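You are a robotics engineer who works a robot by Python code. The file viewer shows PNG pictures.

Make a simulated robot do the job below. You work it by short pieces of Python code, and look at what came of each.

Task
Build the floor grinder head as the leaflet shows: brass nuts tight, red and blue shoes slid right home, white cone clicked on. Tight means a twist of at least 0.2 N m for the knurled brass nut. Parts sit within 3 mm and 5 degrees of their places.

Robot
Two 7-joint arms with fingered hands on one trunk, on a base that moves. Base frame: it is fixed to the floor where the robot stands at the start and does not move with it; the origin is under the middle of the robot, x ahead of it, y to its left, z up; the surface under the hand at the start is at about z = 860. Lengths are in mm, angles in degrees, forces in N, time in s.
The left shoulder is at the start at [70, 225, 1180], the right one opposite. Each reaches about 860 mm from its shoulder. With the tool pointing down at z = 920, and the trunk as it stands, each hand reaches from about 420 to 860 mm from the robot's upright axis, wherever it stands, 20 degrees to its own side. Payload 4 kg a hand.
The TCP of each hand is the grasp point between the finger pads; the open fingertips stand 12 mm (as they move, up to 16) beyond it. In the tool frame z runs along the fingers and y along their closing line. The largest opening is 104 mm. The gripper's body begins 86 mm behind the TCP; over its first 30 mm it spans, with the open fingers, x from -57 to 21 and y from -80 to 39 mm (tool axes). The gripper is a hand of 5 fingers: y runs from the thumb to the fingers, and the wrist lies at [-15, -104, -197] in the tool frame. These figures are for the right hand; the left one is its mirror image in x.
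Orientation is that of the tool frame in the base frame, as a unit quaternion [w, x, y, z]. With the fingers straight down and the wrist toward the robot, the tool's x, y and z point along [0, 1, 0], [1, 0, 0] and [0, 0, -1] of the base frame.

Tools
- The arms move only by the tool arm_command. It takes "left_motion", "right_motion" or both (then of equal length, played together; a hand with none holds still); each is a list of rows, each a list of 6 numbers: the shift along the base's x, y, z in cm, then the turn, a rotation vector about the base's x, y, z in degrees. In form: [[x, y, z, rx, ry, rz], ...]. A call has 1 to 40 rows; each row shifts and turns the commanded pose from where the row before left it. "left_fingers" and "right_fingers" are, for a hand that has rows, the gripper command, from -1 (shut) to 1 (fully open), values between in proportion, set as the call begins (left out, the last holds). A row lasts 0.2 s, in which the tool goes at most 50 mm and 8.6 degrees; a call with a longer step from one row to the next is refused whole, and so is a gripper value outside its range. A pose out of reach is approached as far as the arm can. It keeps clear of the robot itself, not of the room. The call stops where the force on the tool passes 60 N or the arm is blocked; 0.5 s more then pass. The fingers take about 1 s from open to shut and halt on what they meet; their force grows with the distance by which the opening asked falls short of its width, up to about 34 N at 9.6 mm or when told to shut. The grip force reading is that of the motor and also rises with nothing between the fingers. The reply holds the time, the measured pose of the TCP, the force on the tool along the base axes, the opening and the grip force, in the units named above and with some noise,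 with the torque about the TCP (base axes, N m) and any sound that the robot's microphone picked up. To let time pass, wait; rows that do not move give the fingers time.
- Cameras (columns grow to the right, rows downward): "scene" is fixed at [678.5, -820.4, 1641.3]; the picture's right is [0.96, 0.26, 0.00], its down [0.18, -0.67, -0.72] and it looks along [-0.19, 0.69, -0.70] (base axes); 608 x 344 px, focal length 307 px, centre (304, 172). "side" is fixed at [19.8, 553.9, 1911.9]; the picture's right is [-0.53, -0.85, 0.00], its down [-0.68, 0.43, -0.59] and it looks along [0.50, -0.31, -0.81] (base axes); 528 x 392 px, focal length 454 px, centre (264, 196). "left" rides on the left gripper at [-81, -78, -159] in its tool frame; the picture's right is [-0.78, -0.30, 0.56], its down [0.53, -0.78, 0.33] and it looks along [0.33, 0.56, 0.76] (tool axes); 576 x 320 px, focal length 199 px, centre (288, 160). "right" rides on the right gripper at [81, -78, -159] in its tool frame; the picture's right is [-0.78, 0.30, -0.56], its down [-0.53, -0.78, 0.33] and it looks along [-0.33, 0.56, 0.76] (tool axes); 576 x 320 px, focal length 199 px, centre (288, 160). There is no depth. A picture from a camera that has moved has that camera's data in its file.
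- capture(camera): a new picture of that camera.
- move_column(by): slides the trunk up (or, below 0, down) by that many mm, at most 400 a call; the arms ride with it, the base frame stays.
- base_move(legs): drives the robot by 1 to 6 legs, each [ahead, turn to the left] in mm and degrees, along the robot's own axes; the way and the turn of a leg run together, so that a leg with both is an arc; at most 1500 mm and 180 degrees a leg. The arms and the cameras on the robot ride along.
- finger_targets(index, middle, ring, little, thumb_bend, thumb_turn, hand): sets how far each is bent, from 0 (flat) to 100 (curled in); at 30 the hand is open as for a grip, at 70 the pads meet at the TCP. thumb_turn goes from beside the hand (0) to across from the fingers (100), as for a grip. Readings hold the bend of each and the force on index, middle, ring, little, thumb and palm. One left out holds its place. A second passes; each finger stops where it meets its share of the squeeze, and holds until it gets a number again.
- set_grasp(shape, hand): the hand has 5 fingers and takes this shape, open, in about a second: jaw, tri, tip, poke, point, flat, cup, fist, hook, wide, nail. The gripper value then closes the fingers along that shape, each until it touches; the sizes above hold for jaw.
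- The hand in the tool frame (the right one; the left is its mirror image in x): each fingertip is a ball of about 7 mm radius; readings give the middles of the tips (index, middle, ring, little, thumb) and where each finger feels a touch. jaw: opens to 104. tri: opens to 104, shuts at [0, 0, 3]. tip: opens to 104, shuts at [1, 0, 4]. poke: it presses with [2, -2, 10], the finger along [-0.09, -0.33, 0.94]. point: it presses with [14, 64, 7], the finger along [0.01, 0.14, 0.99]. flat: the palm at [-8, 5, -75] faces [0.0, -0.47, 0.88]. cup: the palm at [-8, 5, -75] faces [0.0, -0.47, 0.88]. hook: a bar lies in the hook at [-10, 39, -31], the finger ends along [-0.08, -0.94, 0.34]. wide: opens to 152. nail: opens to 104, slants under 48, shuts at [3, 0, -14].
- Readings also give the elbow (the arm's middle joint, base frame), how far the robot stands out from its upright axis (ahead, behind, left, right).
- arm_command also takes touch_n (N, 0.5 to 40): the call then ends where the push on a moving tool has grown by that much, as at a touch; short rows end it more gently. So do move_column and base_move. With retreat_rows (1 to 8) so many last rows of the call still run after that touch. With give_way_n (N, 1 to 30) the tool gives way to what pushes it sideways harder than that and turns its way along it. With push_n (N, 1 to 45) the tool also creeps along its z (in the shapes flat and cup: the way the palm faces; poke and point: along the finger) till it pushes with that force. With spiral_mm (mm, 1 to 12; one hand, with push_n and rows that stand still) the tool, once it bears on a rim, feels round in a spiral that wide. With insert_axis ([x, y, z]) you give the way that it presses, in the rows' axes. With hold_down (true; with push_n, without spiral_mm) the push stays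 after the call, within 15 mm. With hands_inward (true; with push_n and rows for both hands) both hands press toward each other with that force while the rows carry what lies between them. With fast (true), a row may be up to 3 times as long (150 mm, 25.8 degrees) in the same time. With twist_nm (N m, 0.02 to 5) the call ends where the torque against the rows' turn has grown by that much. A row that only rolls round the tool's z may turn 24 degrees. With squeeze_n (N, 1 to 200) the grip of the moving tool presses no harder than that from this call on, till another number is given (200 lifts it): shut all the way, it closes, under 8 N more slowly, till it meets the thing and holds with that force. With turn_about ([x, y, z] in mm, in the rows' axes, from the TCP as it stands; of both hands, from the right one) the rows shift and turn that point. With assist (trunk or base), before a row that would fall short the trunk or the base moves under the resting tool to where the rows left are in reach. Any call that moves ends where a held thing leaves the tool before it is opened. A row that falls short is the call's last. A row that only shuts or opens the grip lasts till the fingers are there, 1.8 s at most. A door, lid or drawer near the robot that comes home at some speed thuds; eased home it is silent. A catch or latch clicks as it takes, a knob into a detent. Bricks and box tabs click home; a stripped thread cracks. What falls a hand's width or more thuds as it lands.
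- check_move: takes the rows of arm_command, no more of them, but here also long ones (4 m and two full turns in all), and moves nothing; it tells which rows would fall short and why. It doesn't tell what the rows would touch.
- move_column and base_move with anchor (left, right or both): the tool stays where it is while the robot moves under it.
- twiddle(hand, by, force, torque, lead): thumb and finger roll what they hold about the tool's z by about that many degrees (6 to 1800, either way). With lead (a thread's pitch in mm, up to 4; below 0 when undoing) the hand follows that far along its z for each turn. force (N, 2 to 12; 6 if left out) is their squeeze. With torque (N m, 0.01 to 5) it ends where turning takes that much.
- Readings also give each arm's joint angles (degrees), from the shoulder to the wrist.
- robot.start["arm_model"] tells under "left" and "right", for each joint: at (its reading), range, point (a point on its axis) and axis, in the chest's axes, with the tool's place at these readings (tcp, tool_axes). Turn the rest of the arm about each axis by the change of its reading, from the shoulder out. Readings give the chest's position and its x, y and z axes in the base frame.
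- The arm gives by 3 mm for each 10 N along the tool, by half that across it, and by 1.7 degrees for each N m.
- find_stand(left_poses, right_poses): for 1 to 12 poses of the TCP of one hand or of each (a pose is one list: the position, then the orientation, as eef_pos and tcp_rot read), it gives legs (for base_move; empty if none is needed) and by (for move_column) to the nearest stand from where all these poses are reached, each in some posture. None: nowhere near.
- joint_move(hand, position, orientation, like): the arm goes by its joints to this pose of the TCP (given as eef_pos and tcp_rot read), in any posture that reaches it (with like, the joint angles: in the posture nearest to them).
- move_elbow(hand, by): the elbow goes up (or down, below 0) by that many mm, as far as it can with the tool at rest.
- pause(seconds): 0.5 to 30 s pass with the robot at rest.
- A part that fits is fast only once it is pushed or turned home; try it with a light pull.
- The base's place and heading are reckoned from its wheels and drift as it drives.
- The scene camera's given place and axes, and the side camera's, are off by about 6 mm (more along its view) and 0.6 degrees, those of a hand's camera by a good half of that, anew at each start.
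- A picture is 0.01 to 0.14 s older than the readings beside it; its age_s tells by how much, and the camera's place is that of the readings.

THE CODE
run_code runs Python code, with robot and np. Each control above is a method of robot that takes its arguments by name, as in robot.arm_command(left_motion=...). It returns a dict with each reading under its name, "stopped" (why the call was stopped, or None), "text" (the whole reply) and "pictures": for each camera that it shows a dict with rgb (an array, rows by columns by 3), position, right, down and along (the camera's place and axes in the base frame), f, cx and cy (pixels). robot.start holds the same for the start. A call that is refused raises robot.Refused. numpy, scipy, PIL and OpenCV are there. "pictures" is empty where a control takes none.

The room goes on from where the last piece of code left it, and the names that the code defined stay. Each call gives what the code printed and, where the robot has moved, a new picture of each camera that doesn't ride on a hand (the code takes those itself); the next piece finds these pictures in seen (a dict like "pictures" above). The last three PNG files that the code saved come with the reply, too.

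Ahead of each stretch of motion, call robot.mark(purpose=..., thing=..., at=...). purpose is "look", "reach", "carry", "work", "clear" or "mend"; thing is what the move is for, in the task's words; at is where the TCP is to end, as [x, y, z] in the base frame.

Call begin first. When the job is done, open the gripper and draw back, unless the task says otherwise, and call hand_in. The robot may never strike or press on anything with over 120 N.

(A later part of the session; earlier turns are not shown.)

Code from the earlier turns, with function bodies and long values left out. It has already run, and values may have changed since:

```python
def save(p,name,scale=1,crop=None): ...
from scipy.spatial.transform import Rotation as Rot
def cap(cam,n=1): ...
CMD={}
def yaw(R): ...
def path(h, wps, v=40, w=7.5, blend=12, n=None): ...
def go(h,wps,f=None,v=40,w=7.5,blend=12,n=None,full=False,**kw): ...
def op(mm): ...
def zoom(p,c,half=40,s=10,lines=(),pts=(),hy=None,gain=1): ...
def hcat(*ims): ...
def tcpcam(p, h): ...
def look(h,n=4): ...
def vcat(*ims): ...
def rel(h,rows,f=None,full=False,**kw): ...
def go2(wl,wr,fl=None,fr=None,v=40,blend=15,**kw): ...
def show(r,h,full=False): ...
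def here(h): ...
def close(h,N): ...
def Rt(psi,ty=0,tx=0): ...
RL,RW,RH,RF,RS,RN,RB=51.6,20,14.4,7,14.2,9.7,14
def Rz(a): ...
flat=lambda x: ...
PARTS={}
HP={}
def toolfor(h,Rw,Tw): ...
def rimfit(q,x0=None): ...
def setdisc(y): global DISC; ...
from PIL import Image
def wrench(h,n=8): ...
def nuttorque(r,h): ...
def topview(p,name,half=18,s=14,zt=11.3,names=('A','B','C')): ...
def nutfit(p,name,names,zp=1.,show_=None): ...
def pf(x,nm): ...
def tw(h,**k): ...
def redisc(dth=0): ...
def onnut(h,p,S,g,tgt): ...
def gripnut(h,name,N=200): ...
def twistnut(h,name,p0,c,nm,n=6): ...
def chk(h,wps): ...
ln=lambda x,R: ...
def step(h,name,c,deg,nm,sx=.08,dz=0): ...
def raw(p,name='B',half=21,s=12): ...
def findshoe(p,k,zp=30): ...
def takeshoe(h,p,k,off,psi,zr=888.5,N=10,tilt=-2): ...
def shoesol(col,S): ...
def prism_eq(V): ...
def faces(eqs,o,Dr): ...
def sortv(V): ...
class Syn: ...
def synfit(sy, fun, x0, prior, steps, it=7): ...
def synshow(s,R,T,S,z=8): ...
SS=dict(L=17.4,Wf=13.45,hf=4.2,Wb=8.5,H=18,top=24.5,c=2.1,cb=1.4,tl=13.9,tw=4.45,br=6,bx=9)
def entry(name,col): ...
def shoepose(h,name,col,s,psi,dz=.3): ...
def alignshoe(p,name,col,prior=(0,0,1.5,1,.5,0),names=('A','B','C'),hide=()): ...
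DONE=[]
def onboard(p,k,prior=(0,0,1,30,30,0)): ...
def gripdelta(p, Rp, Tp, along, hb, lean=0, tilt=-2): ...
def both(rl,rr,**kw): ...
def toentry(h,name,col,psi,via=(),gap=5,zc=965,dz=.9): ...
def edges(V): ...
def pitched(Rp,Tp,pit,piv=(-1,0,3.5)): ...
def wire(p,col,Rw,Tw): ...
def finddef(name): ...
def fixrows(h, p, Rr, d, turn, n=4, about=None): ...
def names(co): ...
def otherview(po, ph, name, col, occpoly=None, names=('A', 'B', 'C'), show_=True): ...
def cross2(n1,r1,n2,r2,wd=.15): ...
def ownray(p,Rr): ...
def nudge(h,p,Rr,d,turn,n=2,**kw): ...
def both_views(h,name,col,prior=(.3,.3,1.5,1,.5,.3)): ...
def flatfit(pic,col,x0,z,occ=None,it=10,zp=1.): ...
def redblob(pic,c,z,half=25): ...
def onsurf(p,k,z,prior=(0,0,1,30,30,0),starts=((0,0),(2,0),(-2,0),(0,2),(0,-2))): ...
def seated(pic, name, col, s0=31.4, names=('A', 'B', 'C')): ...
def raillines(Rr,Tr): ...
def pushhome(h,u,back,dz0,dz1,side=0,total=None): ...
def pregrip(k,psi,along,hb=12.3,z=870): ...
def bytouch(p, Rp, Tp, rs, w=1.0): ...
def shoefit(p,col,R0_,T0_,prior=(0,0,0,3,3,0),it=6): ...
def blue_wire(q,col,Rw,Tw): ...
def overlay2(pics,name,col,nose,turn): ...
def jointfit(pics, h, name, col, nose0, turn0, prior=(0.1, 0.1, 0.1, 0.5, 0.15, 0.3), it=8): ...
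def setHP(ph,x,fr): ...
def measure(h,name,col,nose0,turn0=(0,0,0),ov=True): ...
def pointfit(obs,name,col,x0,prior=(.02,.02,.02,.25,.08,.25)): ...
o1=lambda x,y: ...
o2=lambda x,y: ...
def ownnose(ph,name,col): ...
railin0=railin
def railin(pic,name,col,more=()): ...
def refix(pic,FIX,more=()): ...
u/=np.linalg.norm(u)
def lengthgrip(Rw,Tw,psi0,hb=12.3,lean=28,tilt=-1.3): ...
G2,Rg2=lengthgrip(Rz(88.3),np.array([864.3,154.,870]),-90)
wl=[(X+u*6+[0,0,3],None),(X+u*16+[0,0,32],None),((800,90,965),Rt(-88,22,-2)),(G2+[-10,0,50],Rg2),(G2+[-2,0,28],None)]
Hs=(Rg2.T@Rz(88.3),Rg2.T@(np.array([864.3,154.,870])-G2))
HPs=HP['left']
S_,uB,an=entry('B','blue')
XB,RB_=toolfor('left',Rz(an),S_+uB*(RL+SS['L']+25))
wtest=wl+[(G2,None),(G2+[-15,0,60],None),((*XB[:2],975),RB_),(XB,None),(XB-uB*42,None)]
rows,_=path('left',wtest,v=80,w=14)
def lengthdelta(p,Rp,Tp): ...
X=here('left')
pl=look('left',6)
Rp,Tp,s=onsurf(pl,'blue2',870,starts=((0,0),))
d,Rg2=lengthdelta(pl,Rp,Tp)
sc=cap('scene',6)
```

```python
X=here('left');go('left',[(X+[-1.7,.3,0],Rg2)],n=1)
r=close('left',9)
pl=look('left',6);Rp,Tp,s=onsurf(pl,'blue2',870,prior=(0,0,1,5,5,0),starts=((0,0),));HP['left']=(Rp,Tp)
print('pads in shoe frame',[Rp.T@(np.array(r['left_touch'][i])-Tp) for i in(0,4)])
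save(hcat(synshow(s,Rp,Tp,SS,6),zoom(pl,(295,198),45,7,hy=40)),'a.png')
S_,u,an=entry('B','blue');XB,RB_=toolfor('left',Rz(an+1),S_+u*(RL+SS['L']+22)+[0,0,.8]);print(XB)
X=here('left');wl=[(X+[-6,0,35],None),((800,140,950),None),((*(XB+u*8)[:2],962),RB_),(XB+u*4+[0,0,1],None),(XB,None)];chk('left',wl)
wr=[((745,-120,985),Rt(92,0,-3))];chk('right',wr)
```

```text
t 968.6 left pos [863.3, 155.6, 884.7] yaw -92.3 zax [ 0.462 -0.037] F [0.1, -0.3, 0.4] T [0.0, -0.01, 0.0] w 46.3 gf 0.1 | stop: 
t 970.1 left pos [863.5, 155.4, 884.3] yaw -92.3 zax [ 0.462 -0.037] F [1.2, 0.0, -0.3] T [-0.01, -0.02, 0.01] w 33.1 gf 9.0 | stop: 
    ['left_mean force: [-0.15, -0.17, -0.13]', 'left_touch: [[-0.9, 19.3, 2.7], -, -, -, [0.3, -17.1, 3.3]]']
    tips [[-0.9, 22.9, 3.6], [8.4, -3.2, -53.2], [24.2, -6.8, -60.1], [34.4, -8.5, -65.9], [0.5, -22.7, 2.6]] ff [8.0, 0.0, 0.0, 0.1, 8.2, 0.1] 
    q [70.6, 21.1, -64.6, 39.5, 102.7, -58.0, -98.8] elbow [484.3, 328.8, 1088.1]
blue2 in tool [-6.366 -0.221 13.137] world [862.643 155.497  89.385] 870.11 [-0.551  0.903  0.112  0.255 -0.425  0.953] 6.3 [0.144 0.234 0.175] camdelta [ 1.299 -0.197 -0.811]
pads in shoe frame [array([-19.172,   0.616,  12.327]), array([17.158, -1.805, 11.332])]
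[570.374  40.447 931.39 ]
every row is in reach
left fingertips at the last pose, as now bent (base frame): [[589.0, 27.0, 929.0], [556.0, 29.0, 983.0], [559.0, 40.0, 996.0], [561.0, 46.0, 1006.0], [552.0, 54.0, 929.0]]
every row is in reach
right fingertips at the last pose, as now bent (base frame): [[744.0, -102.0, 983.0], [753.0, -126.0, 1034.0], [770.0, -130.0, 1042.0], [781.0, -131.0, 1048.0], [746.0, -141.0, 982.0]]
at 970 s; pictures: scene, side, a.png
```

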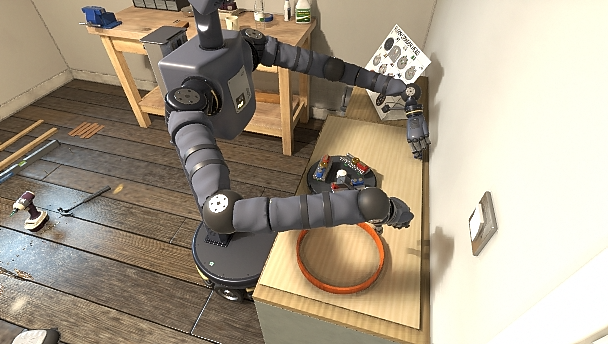

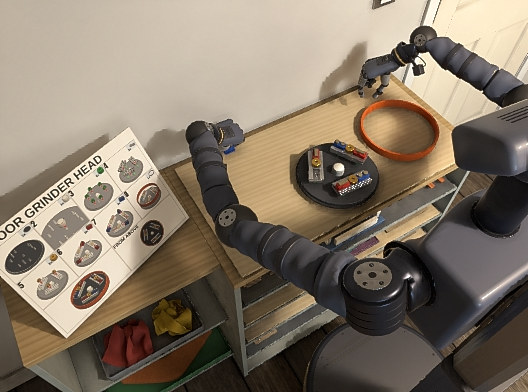

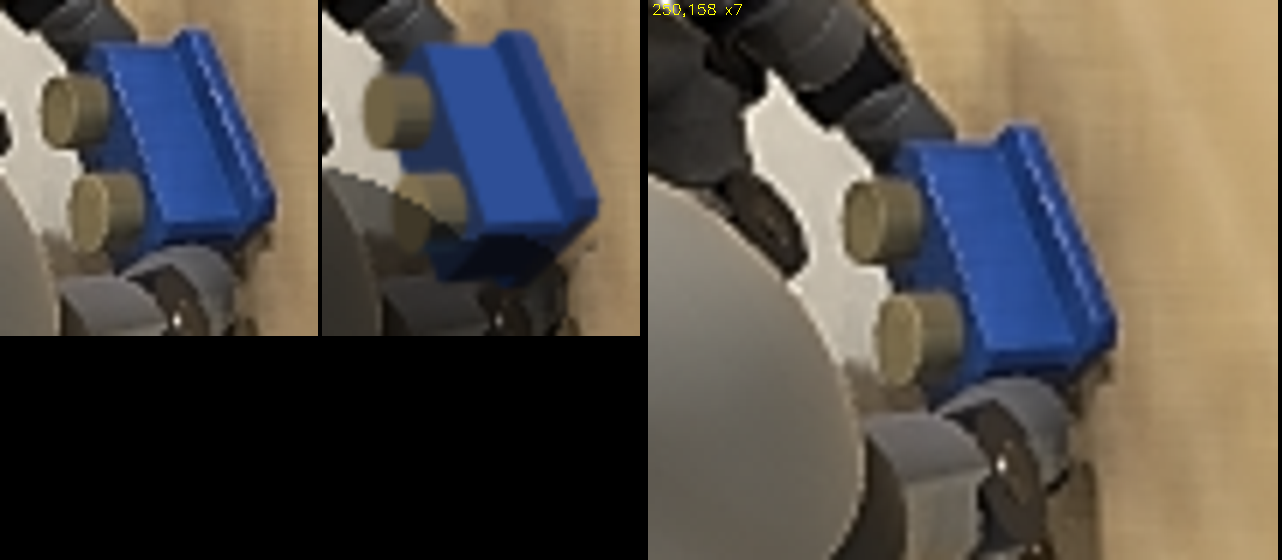

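```python
wr=[((668,-152,985),Rt(70,0,-3))];chk('right',wr)
robot.mark(purpose='carry',thing='blue shoe',at=[float(v) for v in XB])
r=go2(wl,wr,blend=7);show(r,'left',True)
pl=look('left',8);pr=look('right',8)
n1,rv,Rr2=ownnose(pl,'B','blue')
save(vcat(np.array(Image.fromarray(pl['rgb']).resize((1152,640))),np.array(Image.fromarray(pr['rgb']).resize((1152,640)))),'a.png')
save(overlay2([pl,pr],'B','blue',n1,rv),'b.png')
```

```text
every row is in reach
right fingertips at the last pose, as now bent (base frame): [[674.0, -135.0, 984.0], [673.0, -160.0, 1034.0], [688.0, -170.0, 1042.0], [698.0, -175.0, 1048.0], [661.0, -171.0, 983.0]]
t 973.2 left pos [570.2, 39.8, 932.3] yaw -35.5 zax [0.29  0.369] F [0.2, 0.1, -2.6] T [0.0, -0.01, -0.01] w 33.1 gf 8.9 | stop: 
t 973.2 right pos [667.1, -152.7, 986.8] yaw 69.8 zax [0.023 0.047] F [-0.1, 0.1, -0.1] T [-0.02, -0.01, 0.04] w 23.0 gf 0.0 | stop: 
t 973.2 left pos [570.2, 39.8, 932.3] yaw -35.5 zax [0.29  0.369] F [0.2, 0.1, -2.6] T [0.0, -0.01, -0.01] w 33.1 gf 8.9 | stop: 
    ['left_touch: [[-1.1, 19.2, 3.3], -, -, -, [-0.5, -17.5, 2.8]]']
    tips [[-0.9, 22.9, 3.6], [7.4, -0.7, -58.1], [25.3, -5.2, -65.9], [37.6, -4.6, -70.9], [0.5, -22.7, 2.6]] ff [8.1, 0.0, 0.0, 0.0, 8.1, 0.0] 
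    q [66.4, 24.1, -83.0, 127.6, 23.7, -101.6, 46.1] elbow [471.4, 345.2, 1061.4]
locrails [-0.477  0.87  -1.025 -0.1   -0.092  1.519] 0.28 38 [102]
own: nose [19.45  -0.336  2.269] turn [-0.035 -0.389 -0.582]
locrails [-0.477  0.87  -1.025 -0.1   -0.092  1.519] 0.28 38 [102]
locrails [-1.019  1.836  1.181 -0.255  0.061  2.069] 0.21 88 [106]
at 973 s; pictures: scene, side, a.png, b.png
```

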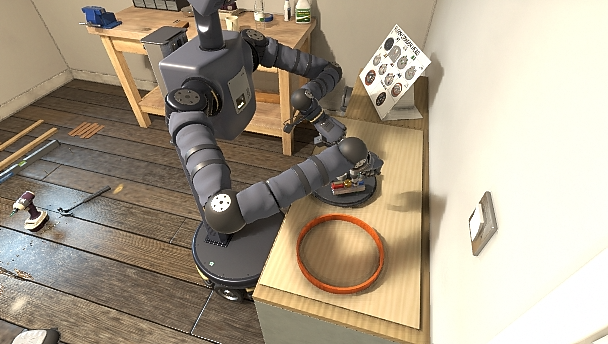

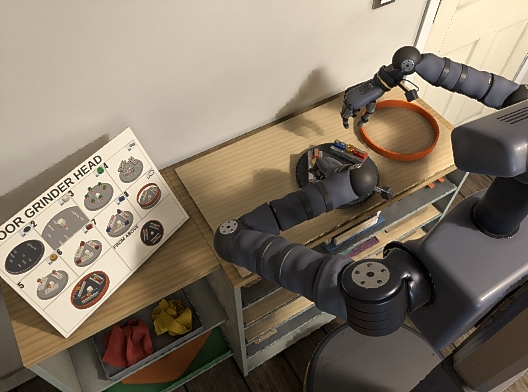

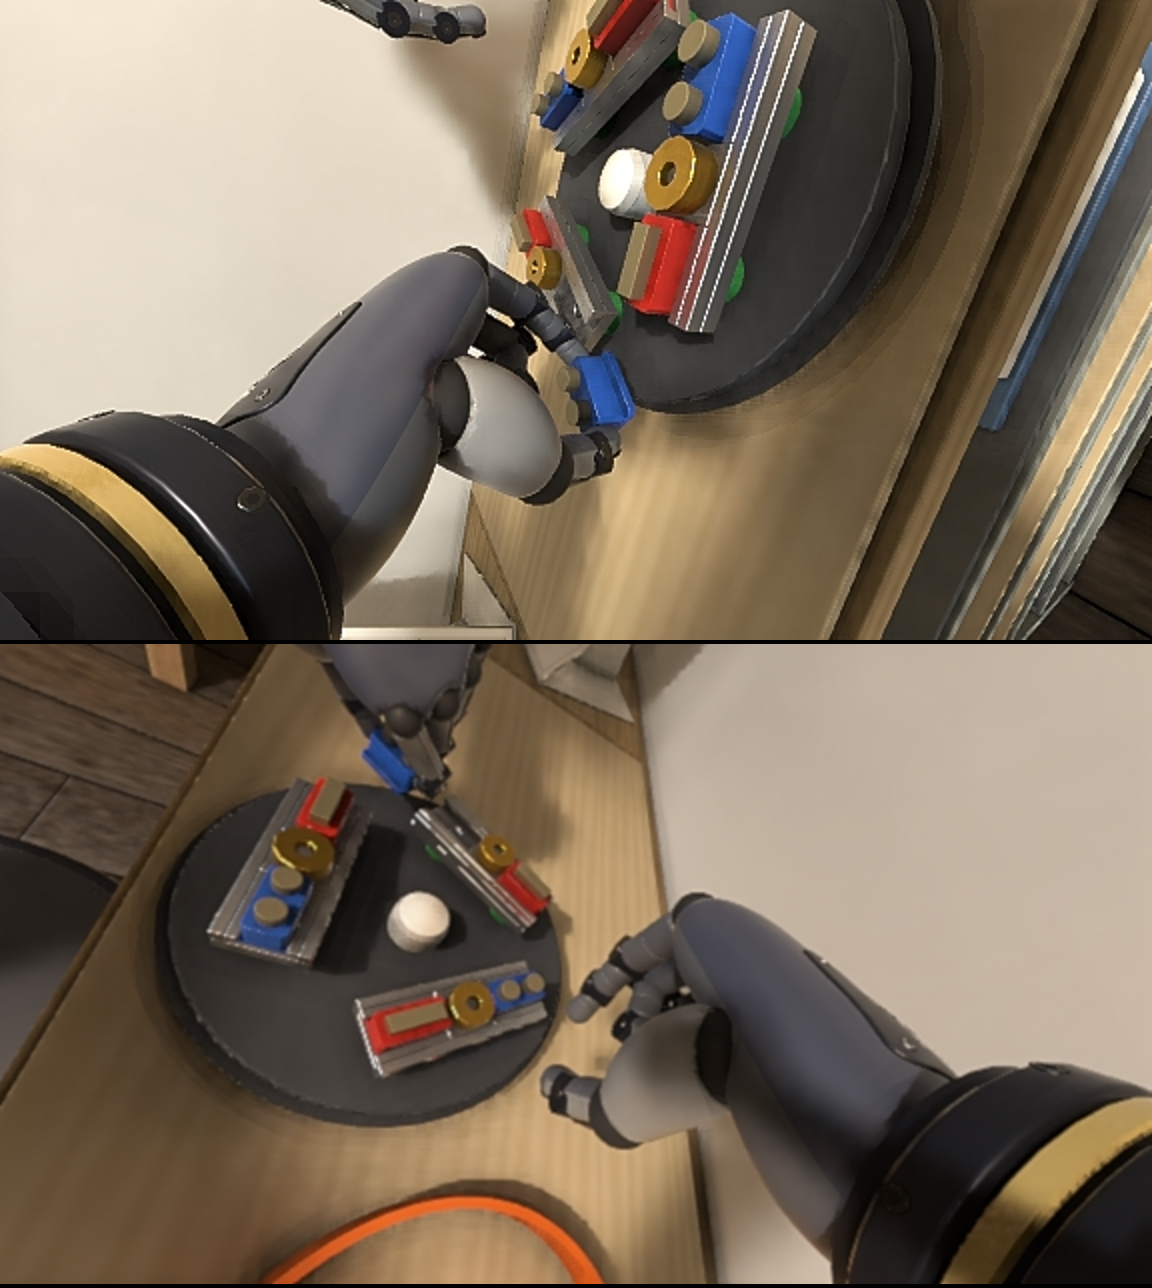

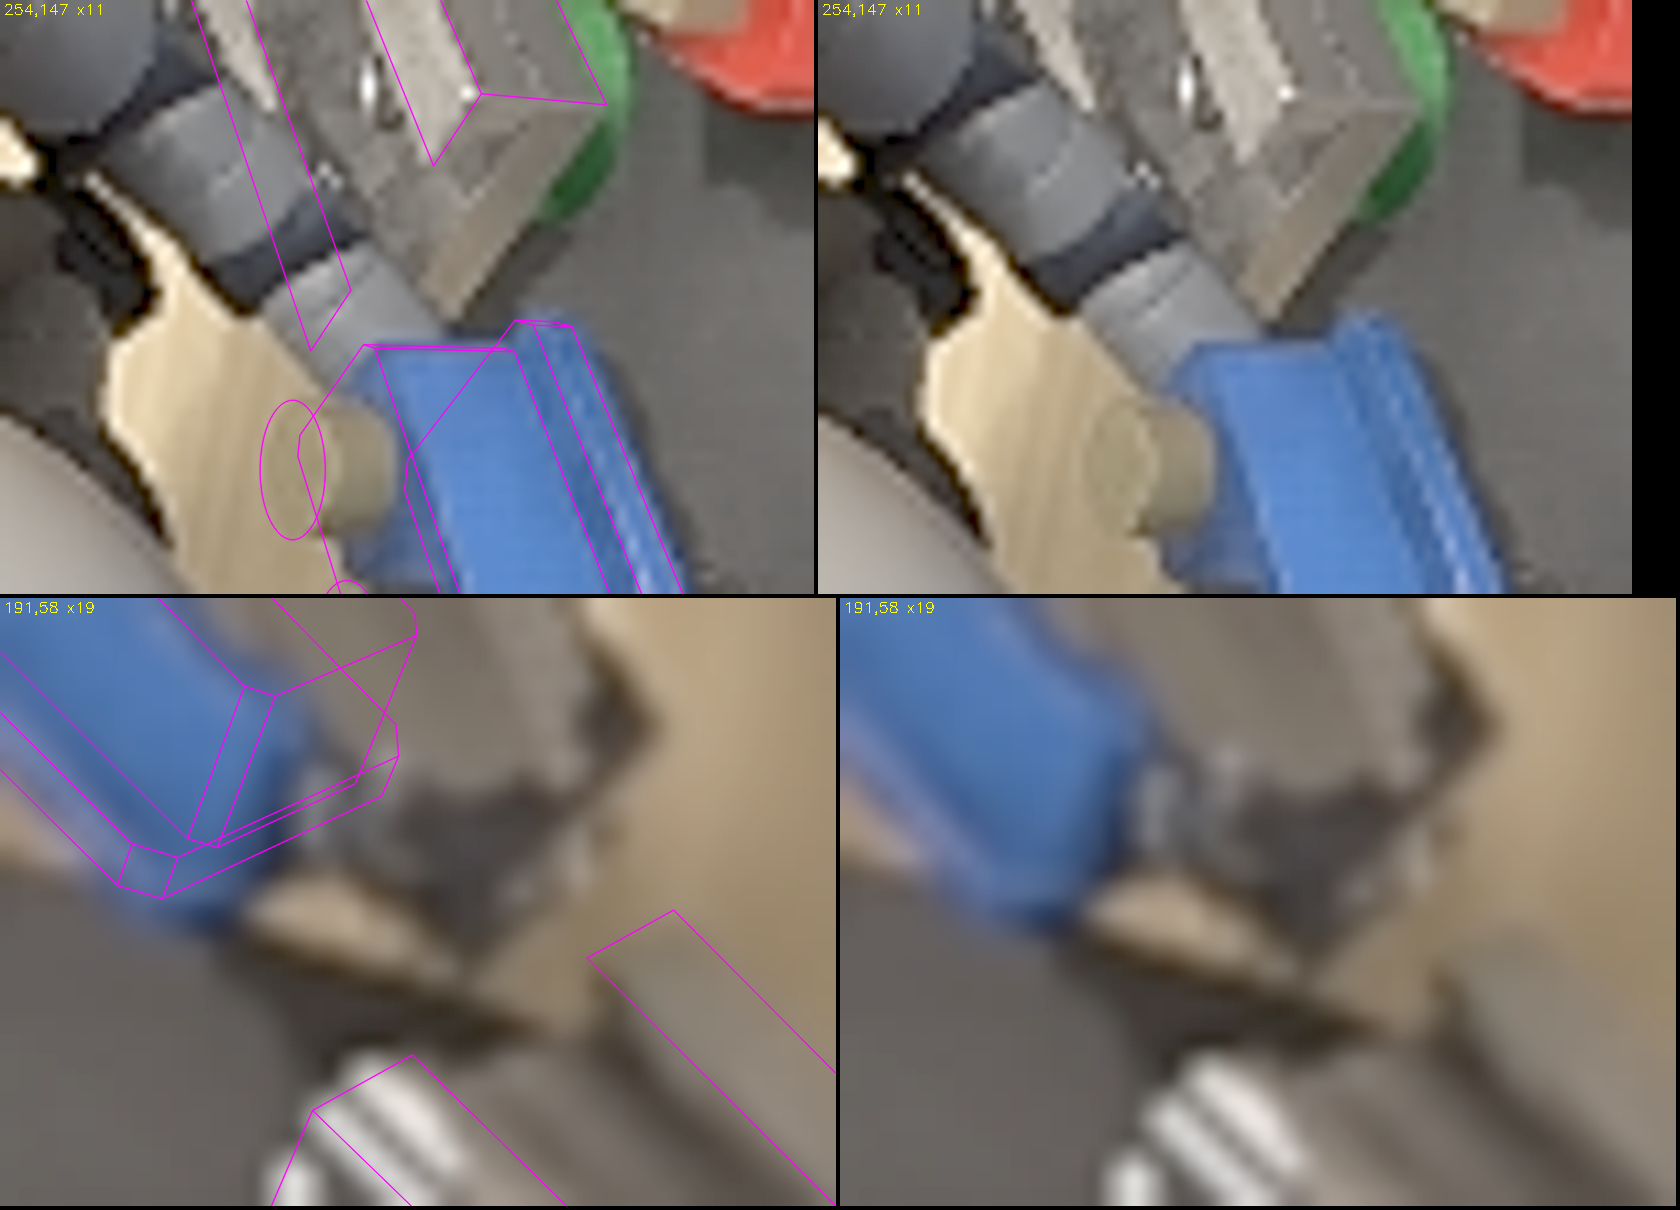

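```python
x,ims,fr=jointfit([pl,pr],'left','B','blue',(18,-2.5,.5),(0,0,0),prior=(.1,.1,.1,.5,.5,.5));x,ims,fr=jointfit([pl,pr],'left','B','blue',x[:3],x[3:]*.7,prior=(.1,.1,.1,.5,.5,.5))
save(vcat(*ims),'a.png');save(overlay2([pl,pr],'B','blue',x[:3],x[3:]),'b.png')
```

```text
locrails [-0.477  0.87  -1.025 -0.1   -0.092  1.519] 0.28 38 [102]
locrails [-1.019  1.836  1.181 -0.255  0.061  2.069] 0.21 88 [106]
joint: nose [17.647 -1.48   0.202] turn [ 1.227  1.113 -3.308] 5.9 sd [0.152 0.267 0.211 0.529 0.437 0.578]
locrails [-0.477  0.87  -1.025 -0.1   -0.092  1.519] 0.28 38 [102]
locrails [-1.019  1.836  1.181 -0.255  0.061  2.069] 0.21 88 [106]
joint: nose [17.477 -1.4    0.241] turn [ 1.413  1.51  -3.742] 5.9 sd [0.152 0.252 0.204 0.556 0.431 0.543]
locrails [-0.477  0.87  -1.025 -0.1   -0.092  1.519] 0.28 38 [102]
locrails [-1.019  1.836  1.181 -0.255  0.061  2.069] 0.21 88 [106]
at 973 s; pictures: a.png, b.png
```

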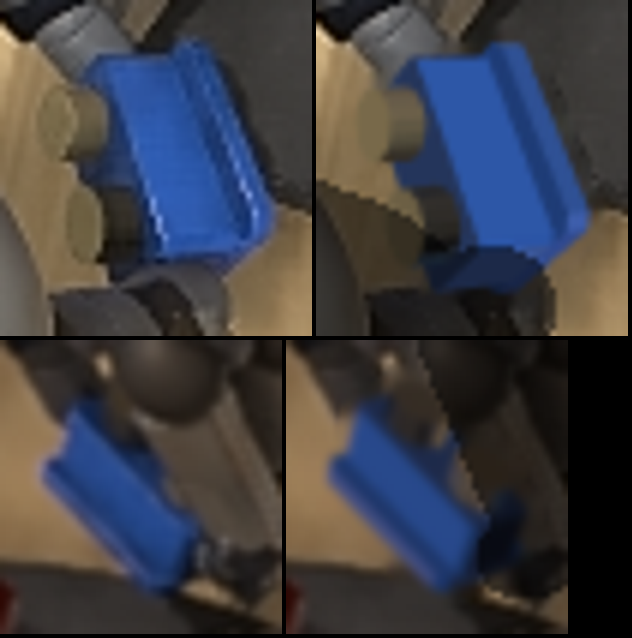

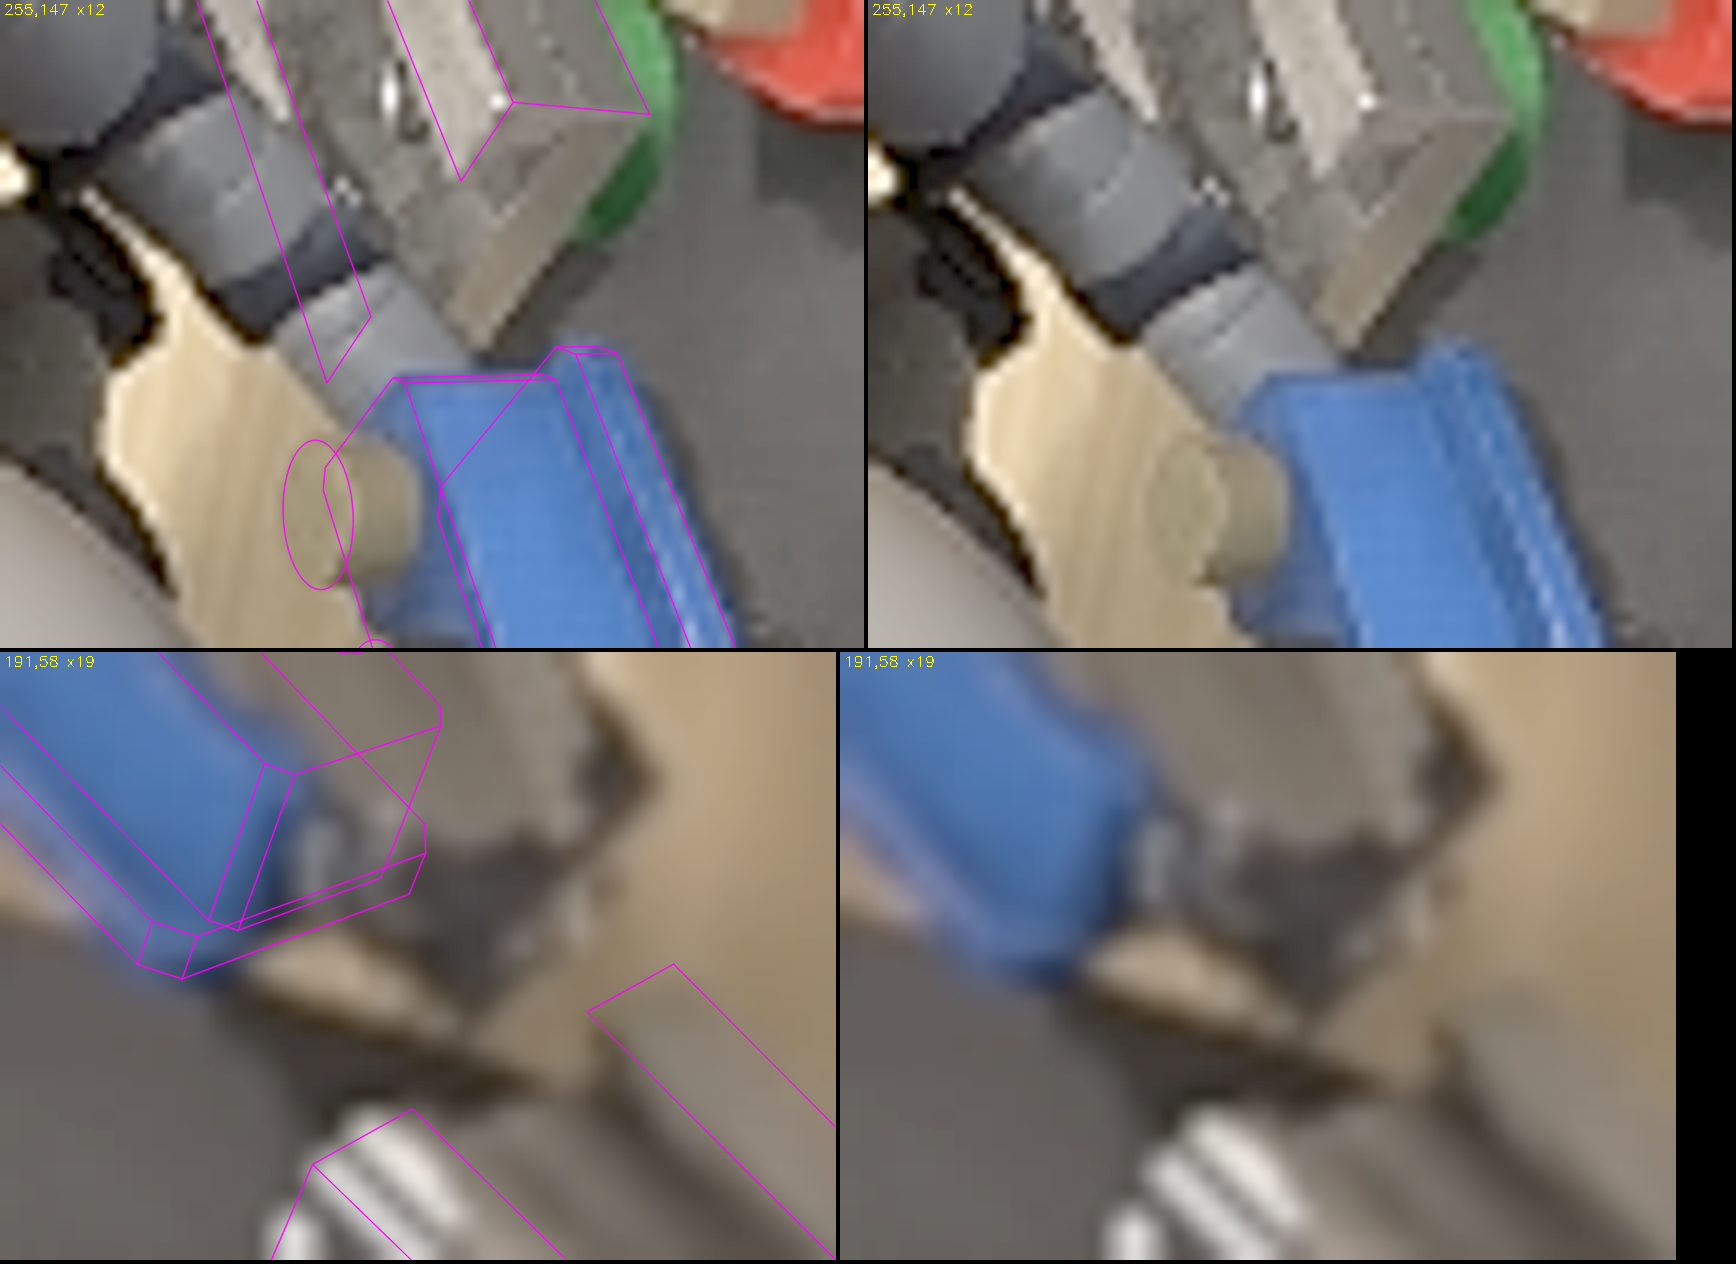

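```python
x,ims,fr=jointfit([pl,pr],'left','B','blue',x[:3],(0,-.3,-.8),prior=(.1,.1,.1,2,3,3));setHP(pl,x,fr);Rr2=fr[0];FIX=railin0(pr,'B','blue')
nudge('left',pl,Rr2,(5.2-x[0],-x[1],.7-x[2]),(0,0,-x[5]*.8),n=4,full=True,touch_n=4)
pl=look('left',8);pr=look('right',8)
x,ims,fr=jointfit([pl,pr],'left','B','blue',(5.2,0,.7),(0,0,0),prior=(.1,.1,.1,2,2,2));x,ims,fr=jointfit([pl,pr],'left','B','blue',x[:3],(0,0,0),prior=(.1,.1,.1,2,2,2))
save(overlay2([pl,pr],'B','blue',x[:3],x[3:]),'b.png')
```

```text
locrails [-0.477  0.87  -1.025 -0.1   -0.092  1.519] 0.28 38 [102]
locrails [-1.019  1.836  1.181 -0.255  0.061  2.069] 0.21 88 [106]
joint: nose [17.785 -2.161 -0.27 ] turn [ 1.111 -0.066 -1.678] 5.9 sd [0.16  0.24  0.187 0.526 0.382 0.479]
in tool [-5.65   1.306 16.539]
locrails [-1.019  1.836  1.181 -0.255  0.061  2.069] 0.21 88 [106]
t 974.5 left pos [578.9, 31.6, 932.1] yaw -34.3 zax [0.285 0.376] F [-0.1, -0.6, -1.3] T [-0.05, 0.04, -0.02] w 32.8 gf 9.3 | stop: 
    ['left_touch: [[0.3, 17.6, 2.1], -, -, -, [0.0, -17.9, 2.4]]']
    tips [[0.2, 22.8, 2.8], [7.4, -0.7, -58.1], [25.3, -5.2, -65.9], [37.6, -4.6, -70.9], [0.5, -22.7, 2.6]] ff [8.5, 0.0, 0.0, 0.1, 8.4, 0.0] 
    q [66.7, 22.1, -82.8, 124.7, 23.5, -101.9, 46.1] elbow [475.0, 330.5, 1060.4]
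locrails [-1.459  3.073  1.069 -1.931  0.018  0.231] 0.31 45 [80]
locrails [-1.412  2.368  0.508 -0.038  0.004  1.895] 0.19 83 [84]
joint: nose [ 3.823 -1.312  0.781] turn [0.579 1.343 0.565] 5.9 sd [0.143 0.237 0.192 0.54  0.417 0.52 ]
locrails [-1.459  3.073  1.069 -1.931  0.018  0.231] 0.31 45 [80]
locrails [-1.412  2.368  0.508 -0.038  0.004  1.895] 0.19 83 [84]
joint: nose [ 3.71  -0.99   1.022] turn [ 0.634  1.708 -0.012] 5.9 sd [0.136 0.239 0.196 0.564 0.425 0.51 ]
locrails [-1.469  3.089  1.089 -1.925  0.02   0.305] 0.31 45 [84]
locrails [-1.454  2.385  0.542 -0.044 -0.026  1.841] 0.22 83 [104]
at 974 s; pictures: scene, side, b.png
```

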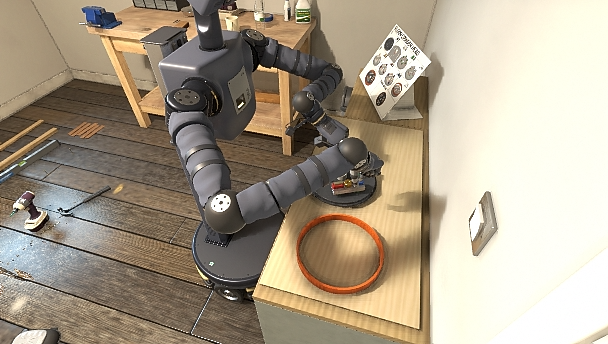

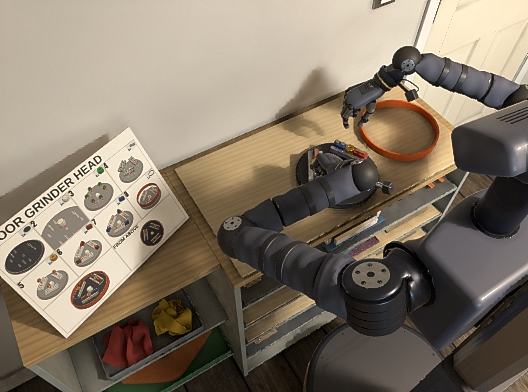

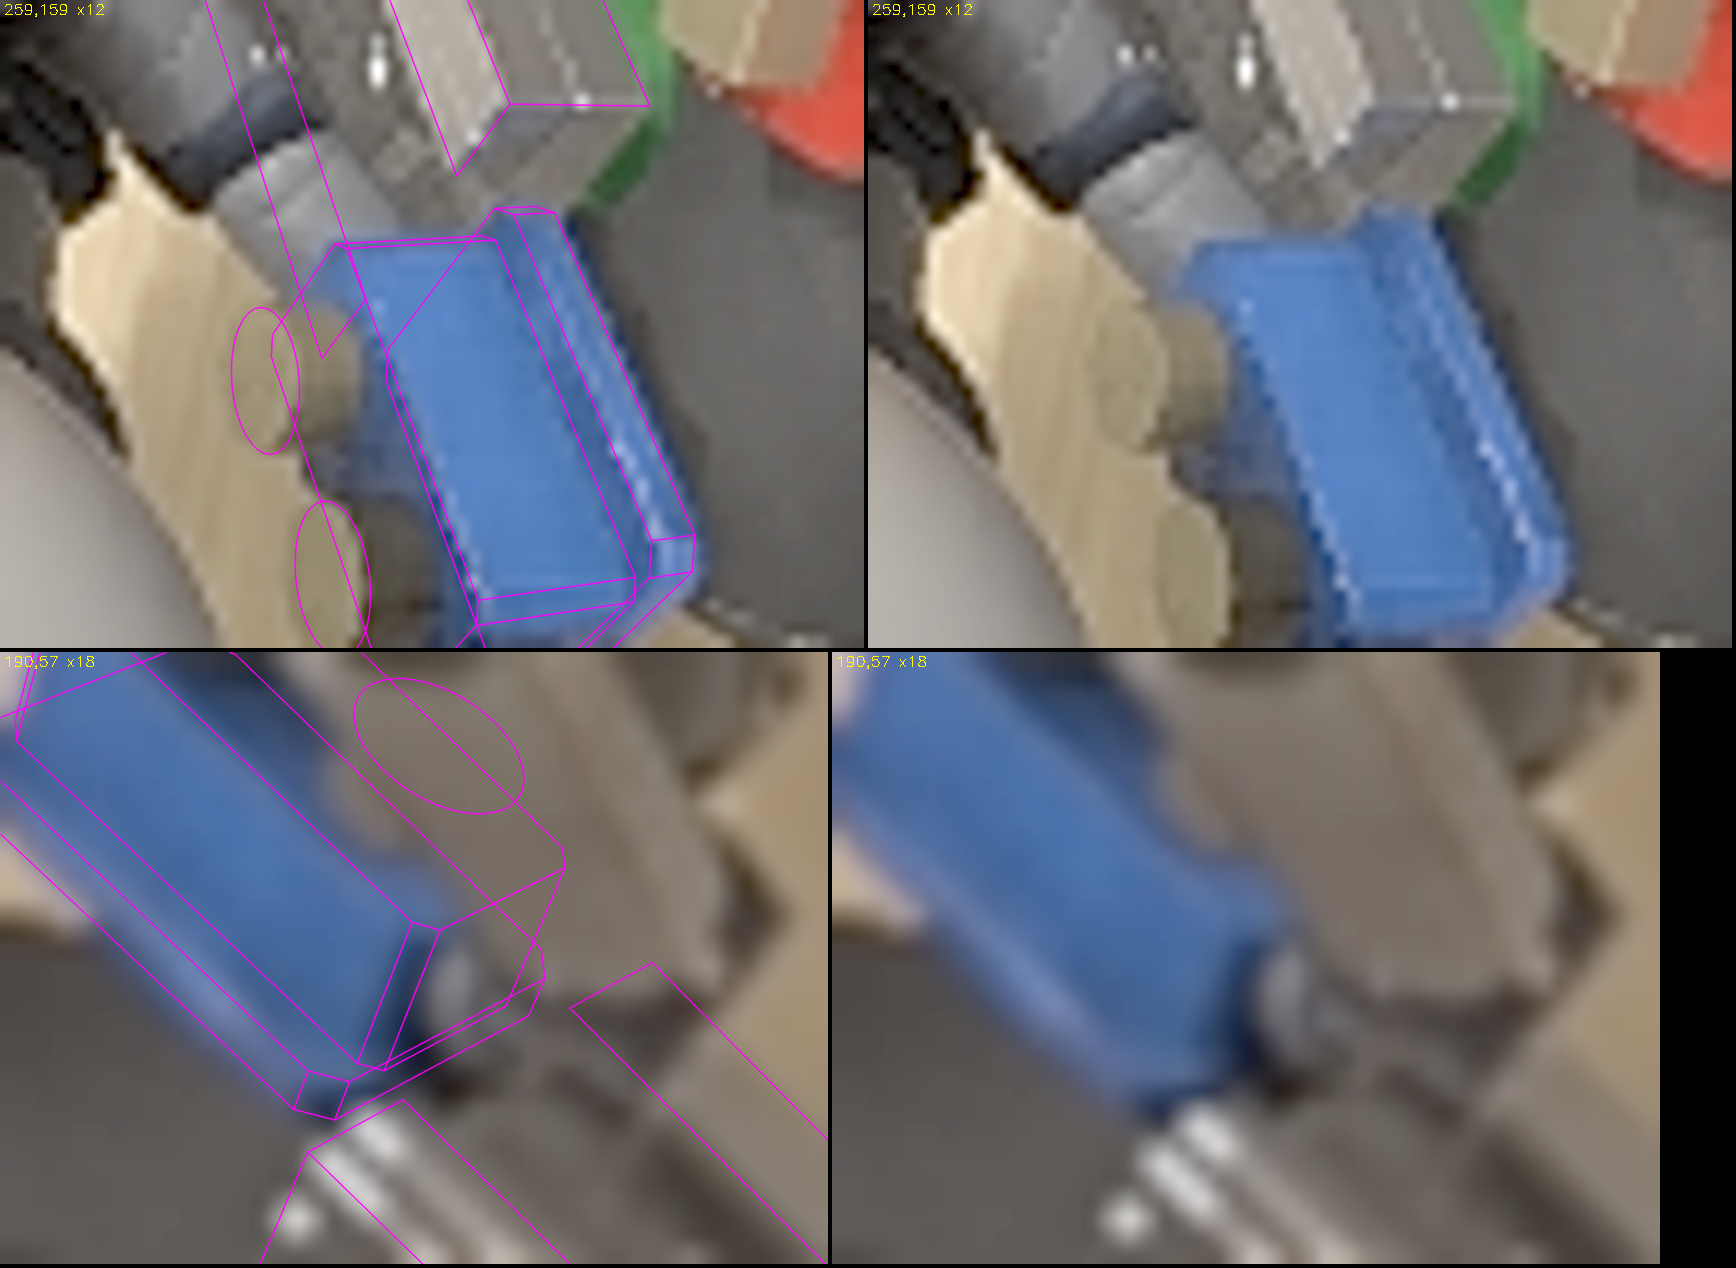

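```python
import inspect
for n in ['rel','go','go2','both','grip','close','pushhome','seated','nudge','chk','look','here','op','Rt','jointfit','zoom','cap','show']:
    try:
        print(finddef(n))
    except Exception as e:
        print(n, 'ERR', e)
print(fr[0], CMD)
```

```text
y_n' in kw: sync(r,h)\n    else: CMD[h]=end\n    show(r,h,full);return r")]
[(29, "def go2(wl,wr,fl=None,fr=None,v=40,blend=15,**kw):\n    n=max(len(path('left',wl,v,blend=blend)[0]),len(path('right',wr,v,blend=blend)[0]))\n    a,ea=path('left',wl,v,blend=blend,n=n);b,eb=path('right',wr,v,blend=blend,n=n)\n    d=dict(left_motion=a,right_motion=b)\n    if fl is not None: d['left_fingers']=fl\n    if fr is not None: d['right_fingers']=fr\n    r=robot.arm_command(**d,**kw);ST['last']=r\n    for h in('left','right'): sync(r,h);show(r,h)\n    return r")]
[(201, "def both(rl,rr,**kw):\n    f=lambda rows:[[float(v) for v in np.r_[np.array(x[:3])/10,x[3:] if len(x)>3 else [0,0,0]]] for x in rows]\n    r=robot.arm_command(left_motion=f(rl),right_motion=f(rr),**kw);ST['last']=r\n    for h in('left','right'): sync(r,h);show(r,h,'squeeze_n' in kw)\n    return r")]
[(38, "def grip(h,f,**kw):\n    r=robot.arm_command(**{h+'_motion':[[0]*6],h+'_fingers':f},**kw);ST['last']=r;sync(r,h);show(r,h,f<0 and 'squeeze_n' in kw);return r")]
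[(39, "def close(h,N):\n    r=grip(h,-1,squeeze_n=N)\n    for i in range(2):\n        if r[h+'_finger_force']>.55*N: break\n        r=robot.pause(seconds=.5);ST['last']=r;show(r,h,True)\n    return r")]
[(258, 'def pushhome(h,u,back,dz0,dz1,side=0,total=None):\n    sv=np.cross([0,0,1],u)\n    r=rel(h,[list(u*.7),list(u*.8)],f=op(24))\n    r=rel(h,[list(u*(back-1.5)*w+sv*side*w+[0,0,dz0*w]) for w in(.25,.45,.3)])\n    Xa=here(h)\n    r=rel(h,[[0,0,0]],f=-1,squeeze_n=8,full=True)\n    return Xa')]
[(250, "def seated(pic,name,col,s0=31.4,names=('A','B','C')):\n    # how far a shoe in its rail stands from the stud\n    hid=[np.vstack(shoesol(c_,SS))@Rz(entry(n,c_)[2]).T+entry(n,c_)[0]+entry(n,c_)[1]*31.5 for n,c_ in set(DONE+[(name,col)])]+[cyl([*W[RA[n][0]][:2],935],12.5,12) for n in 'ABC']\n    y,q,RP,occ=locrails(pic,list(names),hide=hid);Rr,Tr=RP[name]\n    if Rr[:,0]@entry(name,col)[1]<0: Rr=Rr@Rz(180)\n    ho=handocc(pic);nut=cyl([*Tr[:2],935],12.5,12);sol=[V@Rr.T+Tr for V in RAIL['sol'][1:]]\n    fun=lambda x,i=0:(Rr,Tr+Rr@[x[0],x[1],RF+x[2]],SS)\n    def oc(uv):\n        D=rays(q,uv);o=Rr.T@(q['position']-Tr);t1=cast(RAIL['eq'],o,D@Rr)[0]\n        eqs=[ConvexHull(V+[s0,0,RF]).equations for V in shoesol(col,SS)];t2=cast(eqs,o,D@Rr)[0]\n        m=(t1<t2)&np.isfinite(t2)|ho(uv,True)\n        if (q['position']-Tr)@Rr[:,0]<14: m|=sdist(hull2(q,nut),uv)<.5\n        return m\n    x=np.array([s0,0,0.]);s=Syn(q,col,*fun(x),oc,BL[pic['h']]);x,e,sd=synfit([s],fun,x,(0,2,3),[.3]*3,8)\n    print(name,col,'centre from stud',x,e);return zoom(q,fun(x)[1]+[0,0,10],36,9,lines=wire(q,col,*fun(x)[:2]),hy=26),zoom(q,fun(x)[1]+[0,0,10],36,9,hy=26,gain=1.3)")]
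[(223, 'def nudge(h,p,Rr,d,turn,n=2,**kw):\n    dT,Q=fixrows(h,p,Rr,d,turn);Xc,Rc=CMD[h];return go(h,[(Xc+dT,Q.as_matrix()@Rc)],n=n,**kw)')]
[(138, "def chk(h,wps):\n    rows,_=path(h,wps);r=robot.check_move(**{h+'_motion':rows});print(r['text'][:600])")]
[(18, "def look(h,n=4):\n    p=cap(h,n);r=ST['last'];R=Rq(r[h+'_tcp_rot']);T=np.array(r[h+'_eef_pos'])\n    PAIR[h].append(np.r_[R.T@(p['position']-T),np.degrees(Rot.from_matrix((R@MT[h][1]).T@camR(p)).as_rotvec())])\n    p['r']={k:v for k,v in r.items() if k!='pictures'};p['h']=h\n    return p")]
[(38, 'def here(h): return CMD[h][0].copy()')]
[(10, 'def op(mm): return float(np.clip(mm/104*2-1,-1,1))')]
[(45, 'def Rt(psi,ty=0,tx=0): return Ry(psi)@Rot.from_rotvec(np.radians([tx,ty,0])).as_matrix()')]
[(268, "def jointfit(pics,h,name,col,nose0,turn0,prior=(.1,.1,.1,.5,.15,.3),it=8):\n    # one pose of the shoe in the rail's frame that fits all pictures\n    ph=[p_ for p_ in pics if p_['h']==h][0];T,R=tcpcam(ph,h);tp=np.array(ph['r'][h+'_fingertips'])\n    caps=lambda a,b,r_:np.vstack([np.array(a)+r_*SPH,np.array(b)+r_*SPH])@R.T+T\n    fing=[caps(tp[0],tp[0]+[0,7,-15],7.3),caps(tp[0]+[0,7,-15],[0,38,-45],9)];thumb=[caps(tp[4],tp[4]+[0,-10,-24],8.3),caps(tp[4]+[0,-10,-24],[0,-45,-55],12)]\n    sg=1 if h=='left' else -1;rest=[caps([0,38,-45],[0,25,-95],13),caps([17*sg,35,-45],[50*sg,25,-60],13)]\n    FR=[];sy=[];x0=np.r_[nose0,turn0].astype(float)\n    def pose(x,Rr,Tr): Rs=Rr@Rot.from_rotvec(np.radians(x[3:])).as_matrix();return Rs,Tr+Rr@(x[:3]+[RL,0,RF])+Rs[:,0]*SS['L'],SS\n    S_,u_,an=entry(name,col);Rw=R@HP[h][0];Vw=np.vstack(shoesol(col,SS))@Rw.T+T+R@HP[h][1]\n    for pic in pics:\n        q,Rr,Tr=railin(pic,name,col,more=[Vw]+(fing+thumb+rest if pic is not ph else []));FR.append((Rr,Tr));Rs,Tw,_=pose(x0,Rr,Tr)\n        near=thumb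 if (q['position']-T)@R[:,1]<0 else fing+rest;ho=handocc(pic,-1.5)\n        def oc(uv,q=q,Rr=Rr,Tr=Tr,Rs=Rs,Tw=Tw,near=near,pic=pic,ho=ho):\n            D=rays(q,uv);t1=cast(RAIL['eq'],Rr.T@(q['position']-Tr),D@Rr)[0];t2=cast([ConvexHull(V).equations for V in shoesol(col,SS)],Rs.T@(q['position']-Tw),D@Rs)[0]\n            m=(t1<t2)&np.isfinite(t2)\n            if pic is ph: return m|ho(uv,False)\n            for X in near: m|=sdist(hull2(q,X),uv)<0\n            return m\n        sy.append(Syn(q,col,Rs,Tw,SS,oc,BL[pic['h']]))\n    fun=lambda x,i=0:pose(x,*FR[i]);x,e,sd=synfit(sy,fun,x0,prior,[.3]*3+[.7]*3,it)\n    print('joint: nose',x[:3],'turn',x[3:],e,'sd',sd)\n    return x,[synshow(s_,*fun(x,i),6) for i,s_ in enumerate(sy)],FR[[p_['h'] for p_ in pics].index(h)]")]
[(12, "def zoom(p,c,half=40,s=10,lines=(),pts=(),hy=None,gain=1):\n    c=np.array(c,float)\n    if len(c)==3: c=proj(p,c)[0]\n    hy=hy or half\n    x0,y0=int(round(c[0]-half)),int(round(c[1]-hy))\n    im=np.array(Image.fromarray(p['rgb']).crop((x0,y0,x0+2*half,y0+2*hy)).resize((2*half*s,2*hy*s),Image.BICUBIC))\n    if gain!=1: im=(255*(im/255.)**(1/gain)).astype(np.uint8)\n    for Ln in lines:\n        uv=(proj(p,Ln)-[x0,y0])*s-.5\n        cv2.polylines(im,[np.int32(uv*16)],False,(255,0,255),1,cv2.LINE_AA,4)\n    for X in pts:\n        uv=((proj(p,X)[0] if len(X)==3 else np.array(X))-[x0,y0])*s\n        cv2.drawMarker(im,tuple(np.int32(uv)),(0,255,255),cv2.MARKER_CROSS,12,1)\n    cv2.putText(im,'%d,%d x%d'%(x0,y0,s),(3,14),0,.5,(255,255,0),1)\n    return im")]
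[(2, "def cap(cam,n=1):\n    ps=[robot.capture(camera=cam)['pictures'][cam] for i in range(n)]\n    p=dict(ps[-1]); \n    p['rgb']=np.clip(np.mean([q['rgb'].astype(float) for q in ps],0)+.5,0,255).astype(np.uint8)\n    for k in ['position','right','down','along']:\n        p[k]=np.mean([np.array(q[k],float) for q in ps],0)\n    return p")]
[(10, "def show(r,h,full=False):\n    R=Rq(r[h+'_tcp_rot'])\n    print('t',r['t'],h,'pos',r[h+'_eef_pos'],'yaw %.1f'%yaw(R),'zax',np.round(R[:2,2],3),'F',r[h+'_force'],'T',r[h+'_torque'],'w',r[h+'_gripper_width'],'gf',r[h+'_finger_force'],'| stop:',r['stopped'])\n    ex=[l for l in r['text'].split('\\n') if l.split(':')[0] not in robot.start and l.strip()]\n    if ex: print('   ',ex)\n    if full: print('    tips',r[h+'_fingertips'],'ff',r[h+'_finger forces'],'bend',r[h+'_bend'],'\\n    q',r[h+'_joint angles'],'elbow',r[h+'_elbow'])"), (29, "def show(r,h,full=False):\n    R=Rq(r[h+'_tcp_rot'])\n    print('t',r['t'],h,'pos',r[h+'_eef_pos'],'yaw %.1f'%yaw(R),'zax',np.round(R[:2,2],3),'F',r[h+'_force'],'T',r[h+'_torque'],'w',r[h+'_gripper_width'],'gf',r[h+'_finger_force'],'| stop:',(r['stopped'] or '')[:110])\n    oth='left' if h=='right' else 'right'\n    ex=[l for l in r['text'].split('\\n') if l.split(':')[0] not in robot.start and l.strip() and 'joints allow' not in l and not l.startswith(oth) and l!=r['stopped'] and (full or '_touch' not in l)]\n    if ex: print('   ',ex)\n    if full: print('    tips',r[h+'_fingertips'],'ff',r[h+'_finger forces'],'\\n    q',r[h+'_joint angles'],'elbow',r[h+'_elbow'])")]
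[[-0.825 -0.566  0.   ]
 [ 0.565 -0.824  0.034]
 [-0.019  0.028  0.999]] {'left': [array([579.351,  30.701, 933.3  ]), array([[ 0.486,  0.827,  0.281],
       [ 0.738, -0.561,  0.376],
       [ 0.468,  0.024, -0.883]])], 'right': [array([ 667.1, -152.7,  986.8]), array([[-0.939,  0.344,  0.023],
       [ 0.345,  0.937,  0.047],
       [-0.005,  0.052, -0.999]])]}
at 974 s; pictures: none, as the robot has not moved
```

```python
print(finddef('rel')[-1][1]);print(finddef('go')[-1][1])
Rr2=fr[0];u=Rr2[:,0].copy();u[2]=0;u/=np.linalg.norm(u);sv=np.cross([0,0,1],u);Z=np.array([0,0,1.])
print(u,sv,here('left'))
X0=here('left')
robot.mark(purpose='work',thing='blue shoe into its rail',at=[float(v) for v in X0-u*20])
rows=[list(-u*1.0+sv*1.0-Z*.3)]+[list(-u*d) for d in (1.5,2,2,2.5,3,3,3,2)]
r=rel('left',rows,touch_n=4.5,full=True)
print((here('left')-X0)@u,(here('left')-X0)@sv)
pl=look('left');pr=look('right')
S_,u_,an=entry('B','blue')
save(hcat([zoom(pl,S_+u_*55+[0,0,10],50,6,hy=40),zoom(pr,S_+u_*55+[0,0,10],50,6,hy=40)]),'a.png') if False else None
Image.fromarray(hcat([zoom(pl,S_+u_*55+[0,0,10],50,6,hy=40),zoom(pr,S_+u_*55+[0,0,10],50,6,hy=40)])).save('a.png')
```

```text
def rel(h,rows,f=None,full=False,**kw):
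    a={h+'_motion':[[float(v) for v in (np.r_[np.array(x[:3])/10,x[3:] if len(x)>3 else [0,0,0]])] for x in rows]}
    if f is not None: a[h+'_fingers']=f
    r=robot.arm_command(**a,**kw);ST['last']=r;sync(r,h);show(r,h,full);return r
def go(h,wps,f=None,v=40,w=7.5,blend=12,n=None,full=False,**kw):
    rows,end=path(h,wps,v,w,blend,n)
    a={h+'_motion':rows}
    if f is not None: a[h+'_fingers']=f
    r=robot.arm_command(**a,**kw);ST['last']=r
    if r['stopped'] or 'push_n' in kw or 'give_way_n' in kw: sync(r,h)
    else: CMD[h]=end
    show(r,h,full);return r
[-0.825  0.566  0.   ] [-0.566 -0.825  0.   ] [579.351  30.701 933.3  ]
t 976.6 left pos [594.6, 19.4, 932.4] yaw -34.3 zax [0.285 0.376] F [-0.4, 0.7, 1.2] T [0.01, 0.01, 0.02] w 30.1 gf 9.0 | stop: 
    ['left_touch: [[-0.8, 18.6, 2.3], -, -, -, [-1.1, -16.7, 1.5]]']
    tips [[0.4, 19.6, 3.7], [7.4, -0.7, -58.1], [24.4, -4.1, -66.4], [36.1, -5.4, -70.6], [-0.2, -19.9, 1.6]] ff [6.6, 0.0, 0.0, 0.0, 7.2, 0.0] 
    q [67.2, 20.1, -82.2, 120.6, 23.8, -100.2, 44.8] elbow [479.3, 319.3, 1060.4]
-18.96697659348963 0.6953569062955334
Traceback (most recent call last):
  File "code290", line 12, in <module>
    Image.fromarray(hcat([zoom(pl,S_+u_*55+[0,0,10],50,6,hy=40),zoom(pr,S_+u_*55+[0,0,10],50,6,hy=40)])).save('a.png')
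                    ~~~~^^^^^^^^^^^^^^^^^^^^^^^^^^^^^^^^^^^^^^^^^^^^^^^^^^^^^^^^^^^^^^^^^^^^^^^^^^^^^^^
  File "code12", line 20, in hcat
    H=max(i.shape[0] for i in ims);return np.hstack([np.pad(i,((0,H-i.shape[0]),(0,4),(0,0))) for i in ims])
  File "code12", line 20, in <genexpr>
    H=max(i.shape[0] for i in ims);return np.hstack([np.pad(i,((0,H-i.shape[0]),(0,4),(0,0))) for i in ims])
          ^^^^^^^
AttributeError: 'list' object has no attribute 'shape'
at 977 s; pictures: scene, side
```

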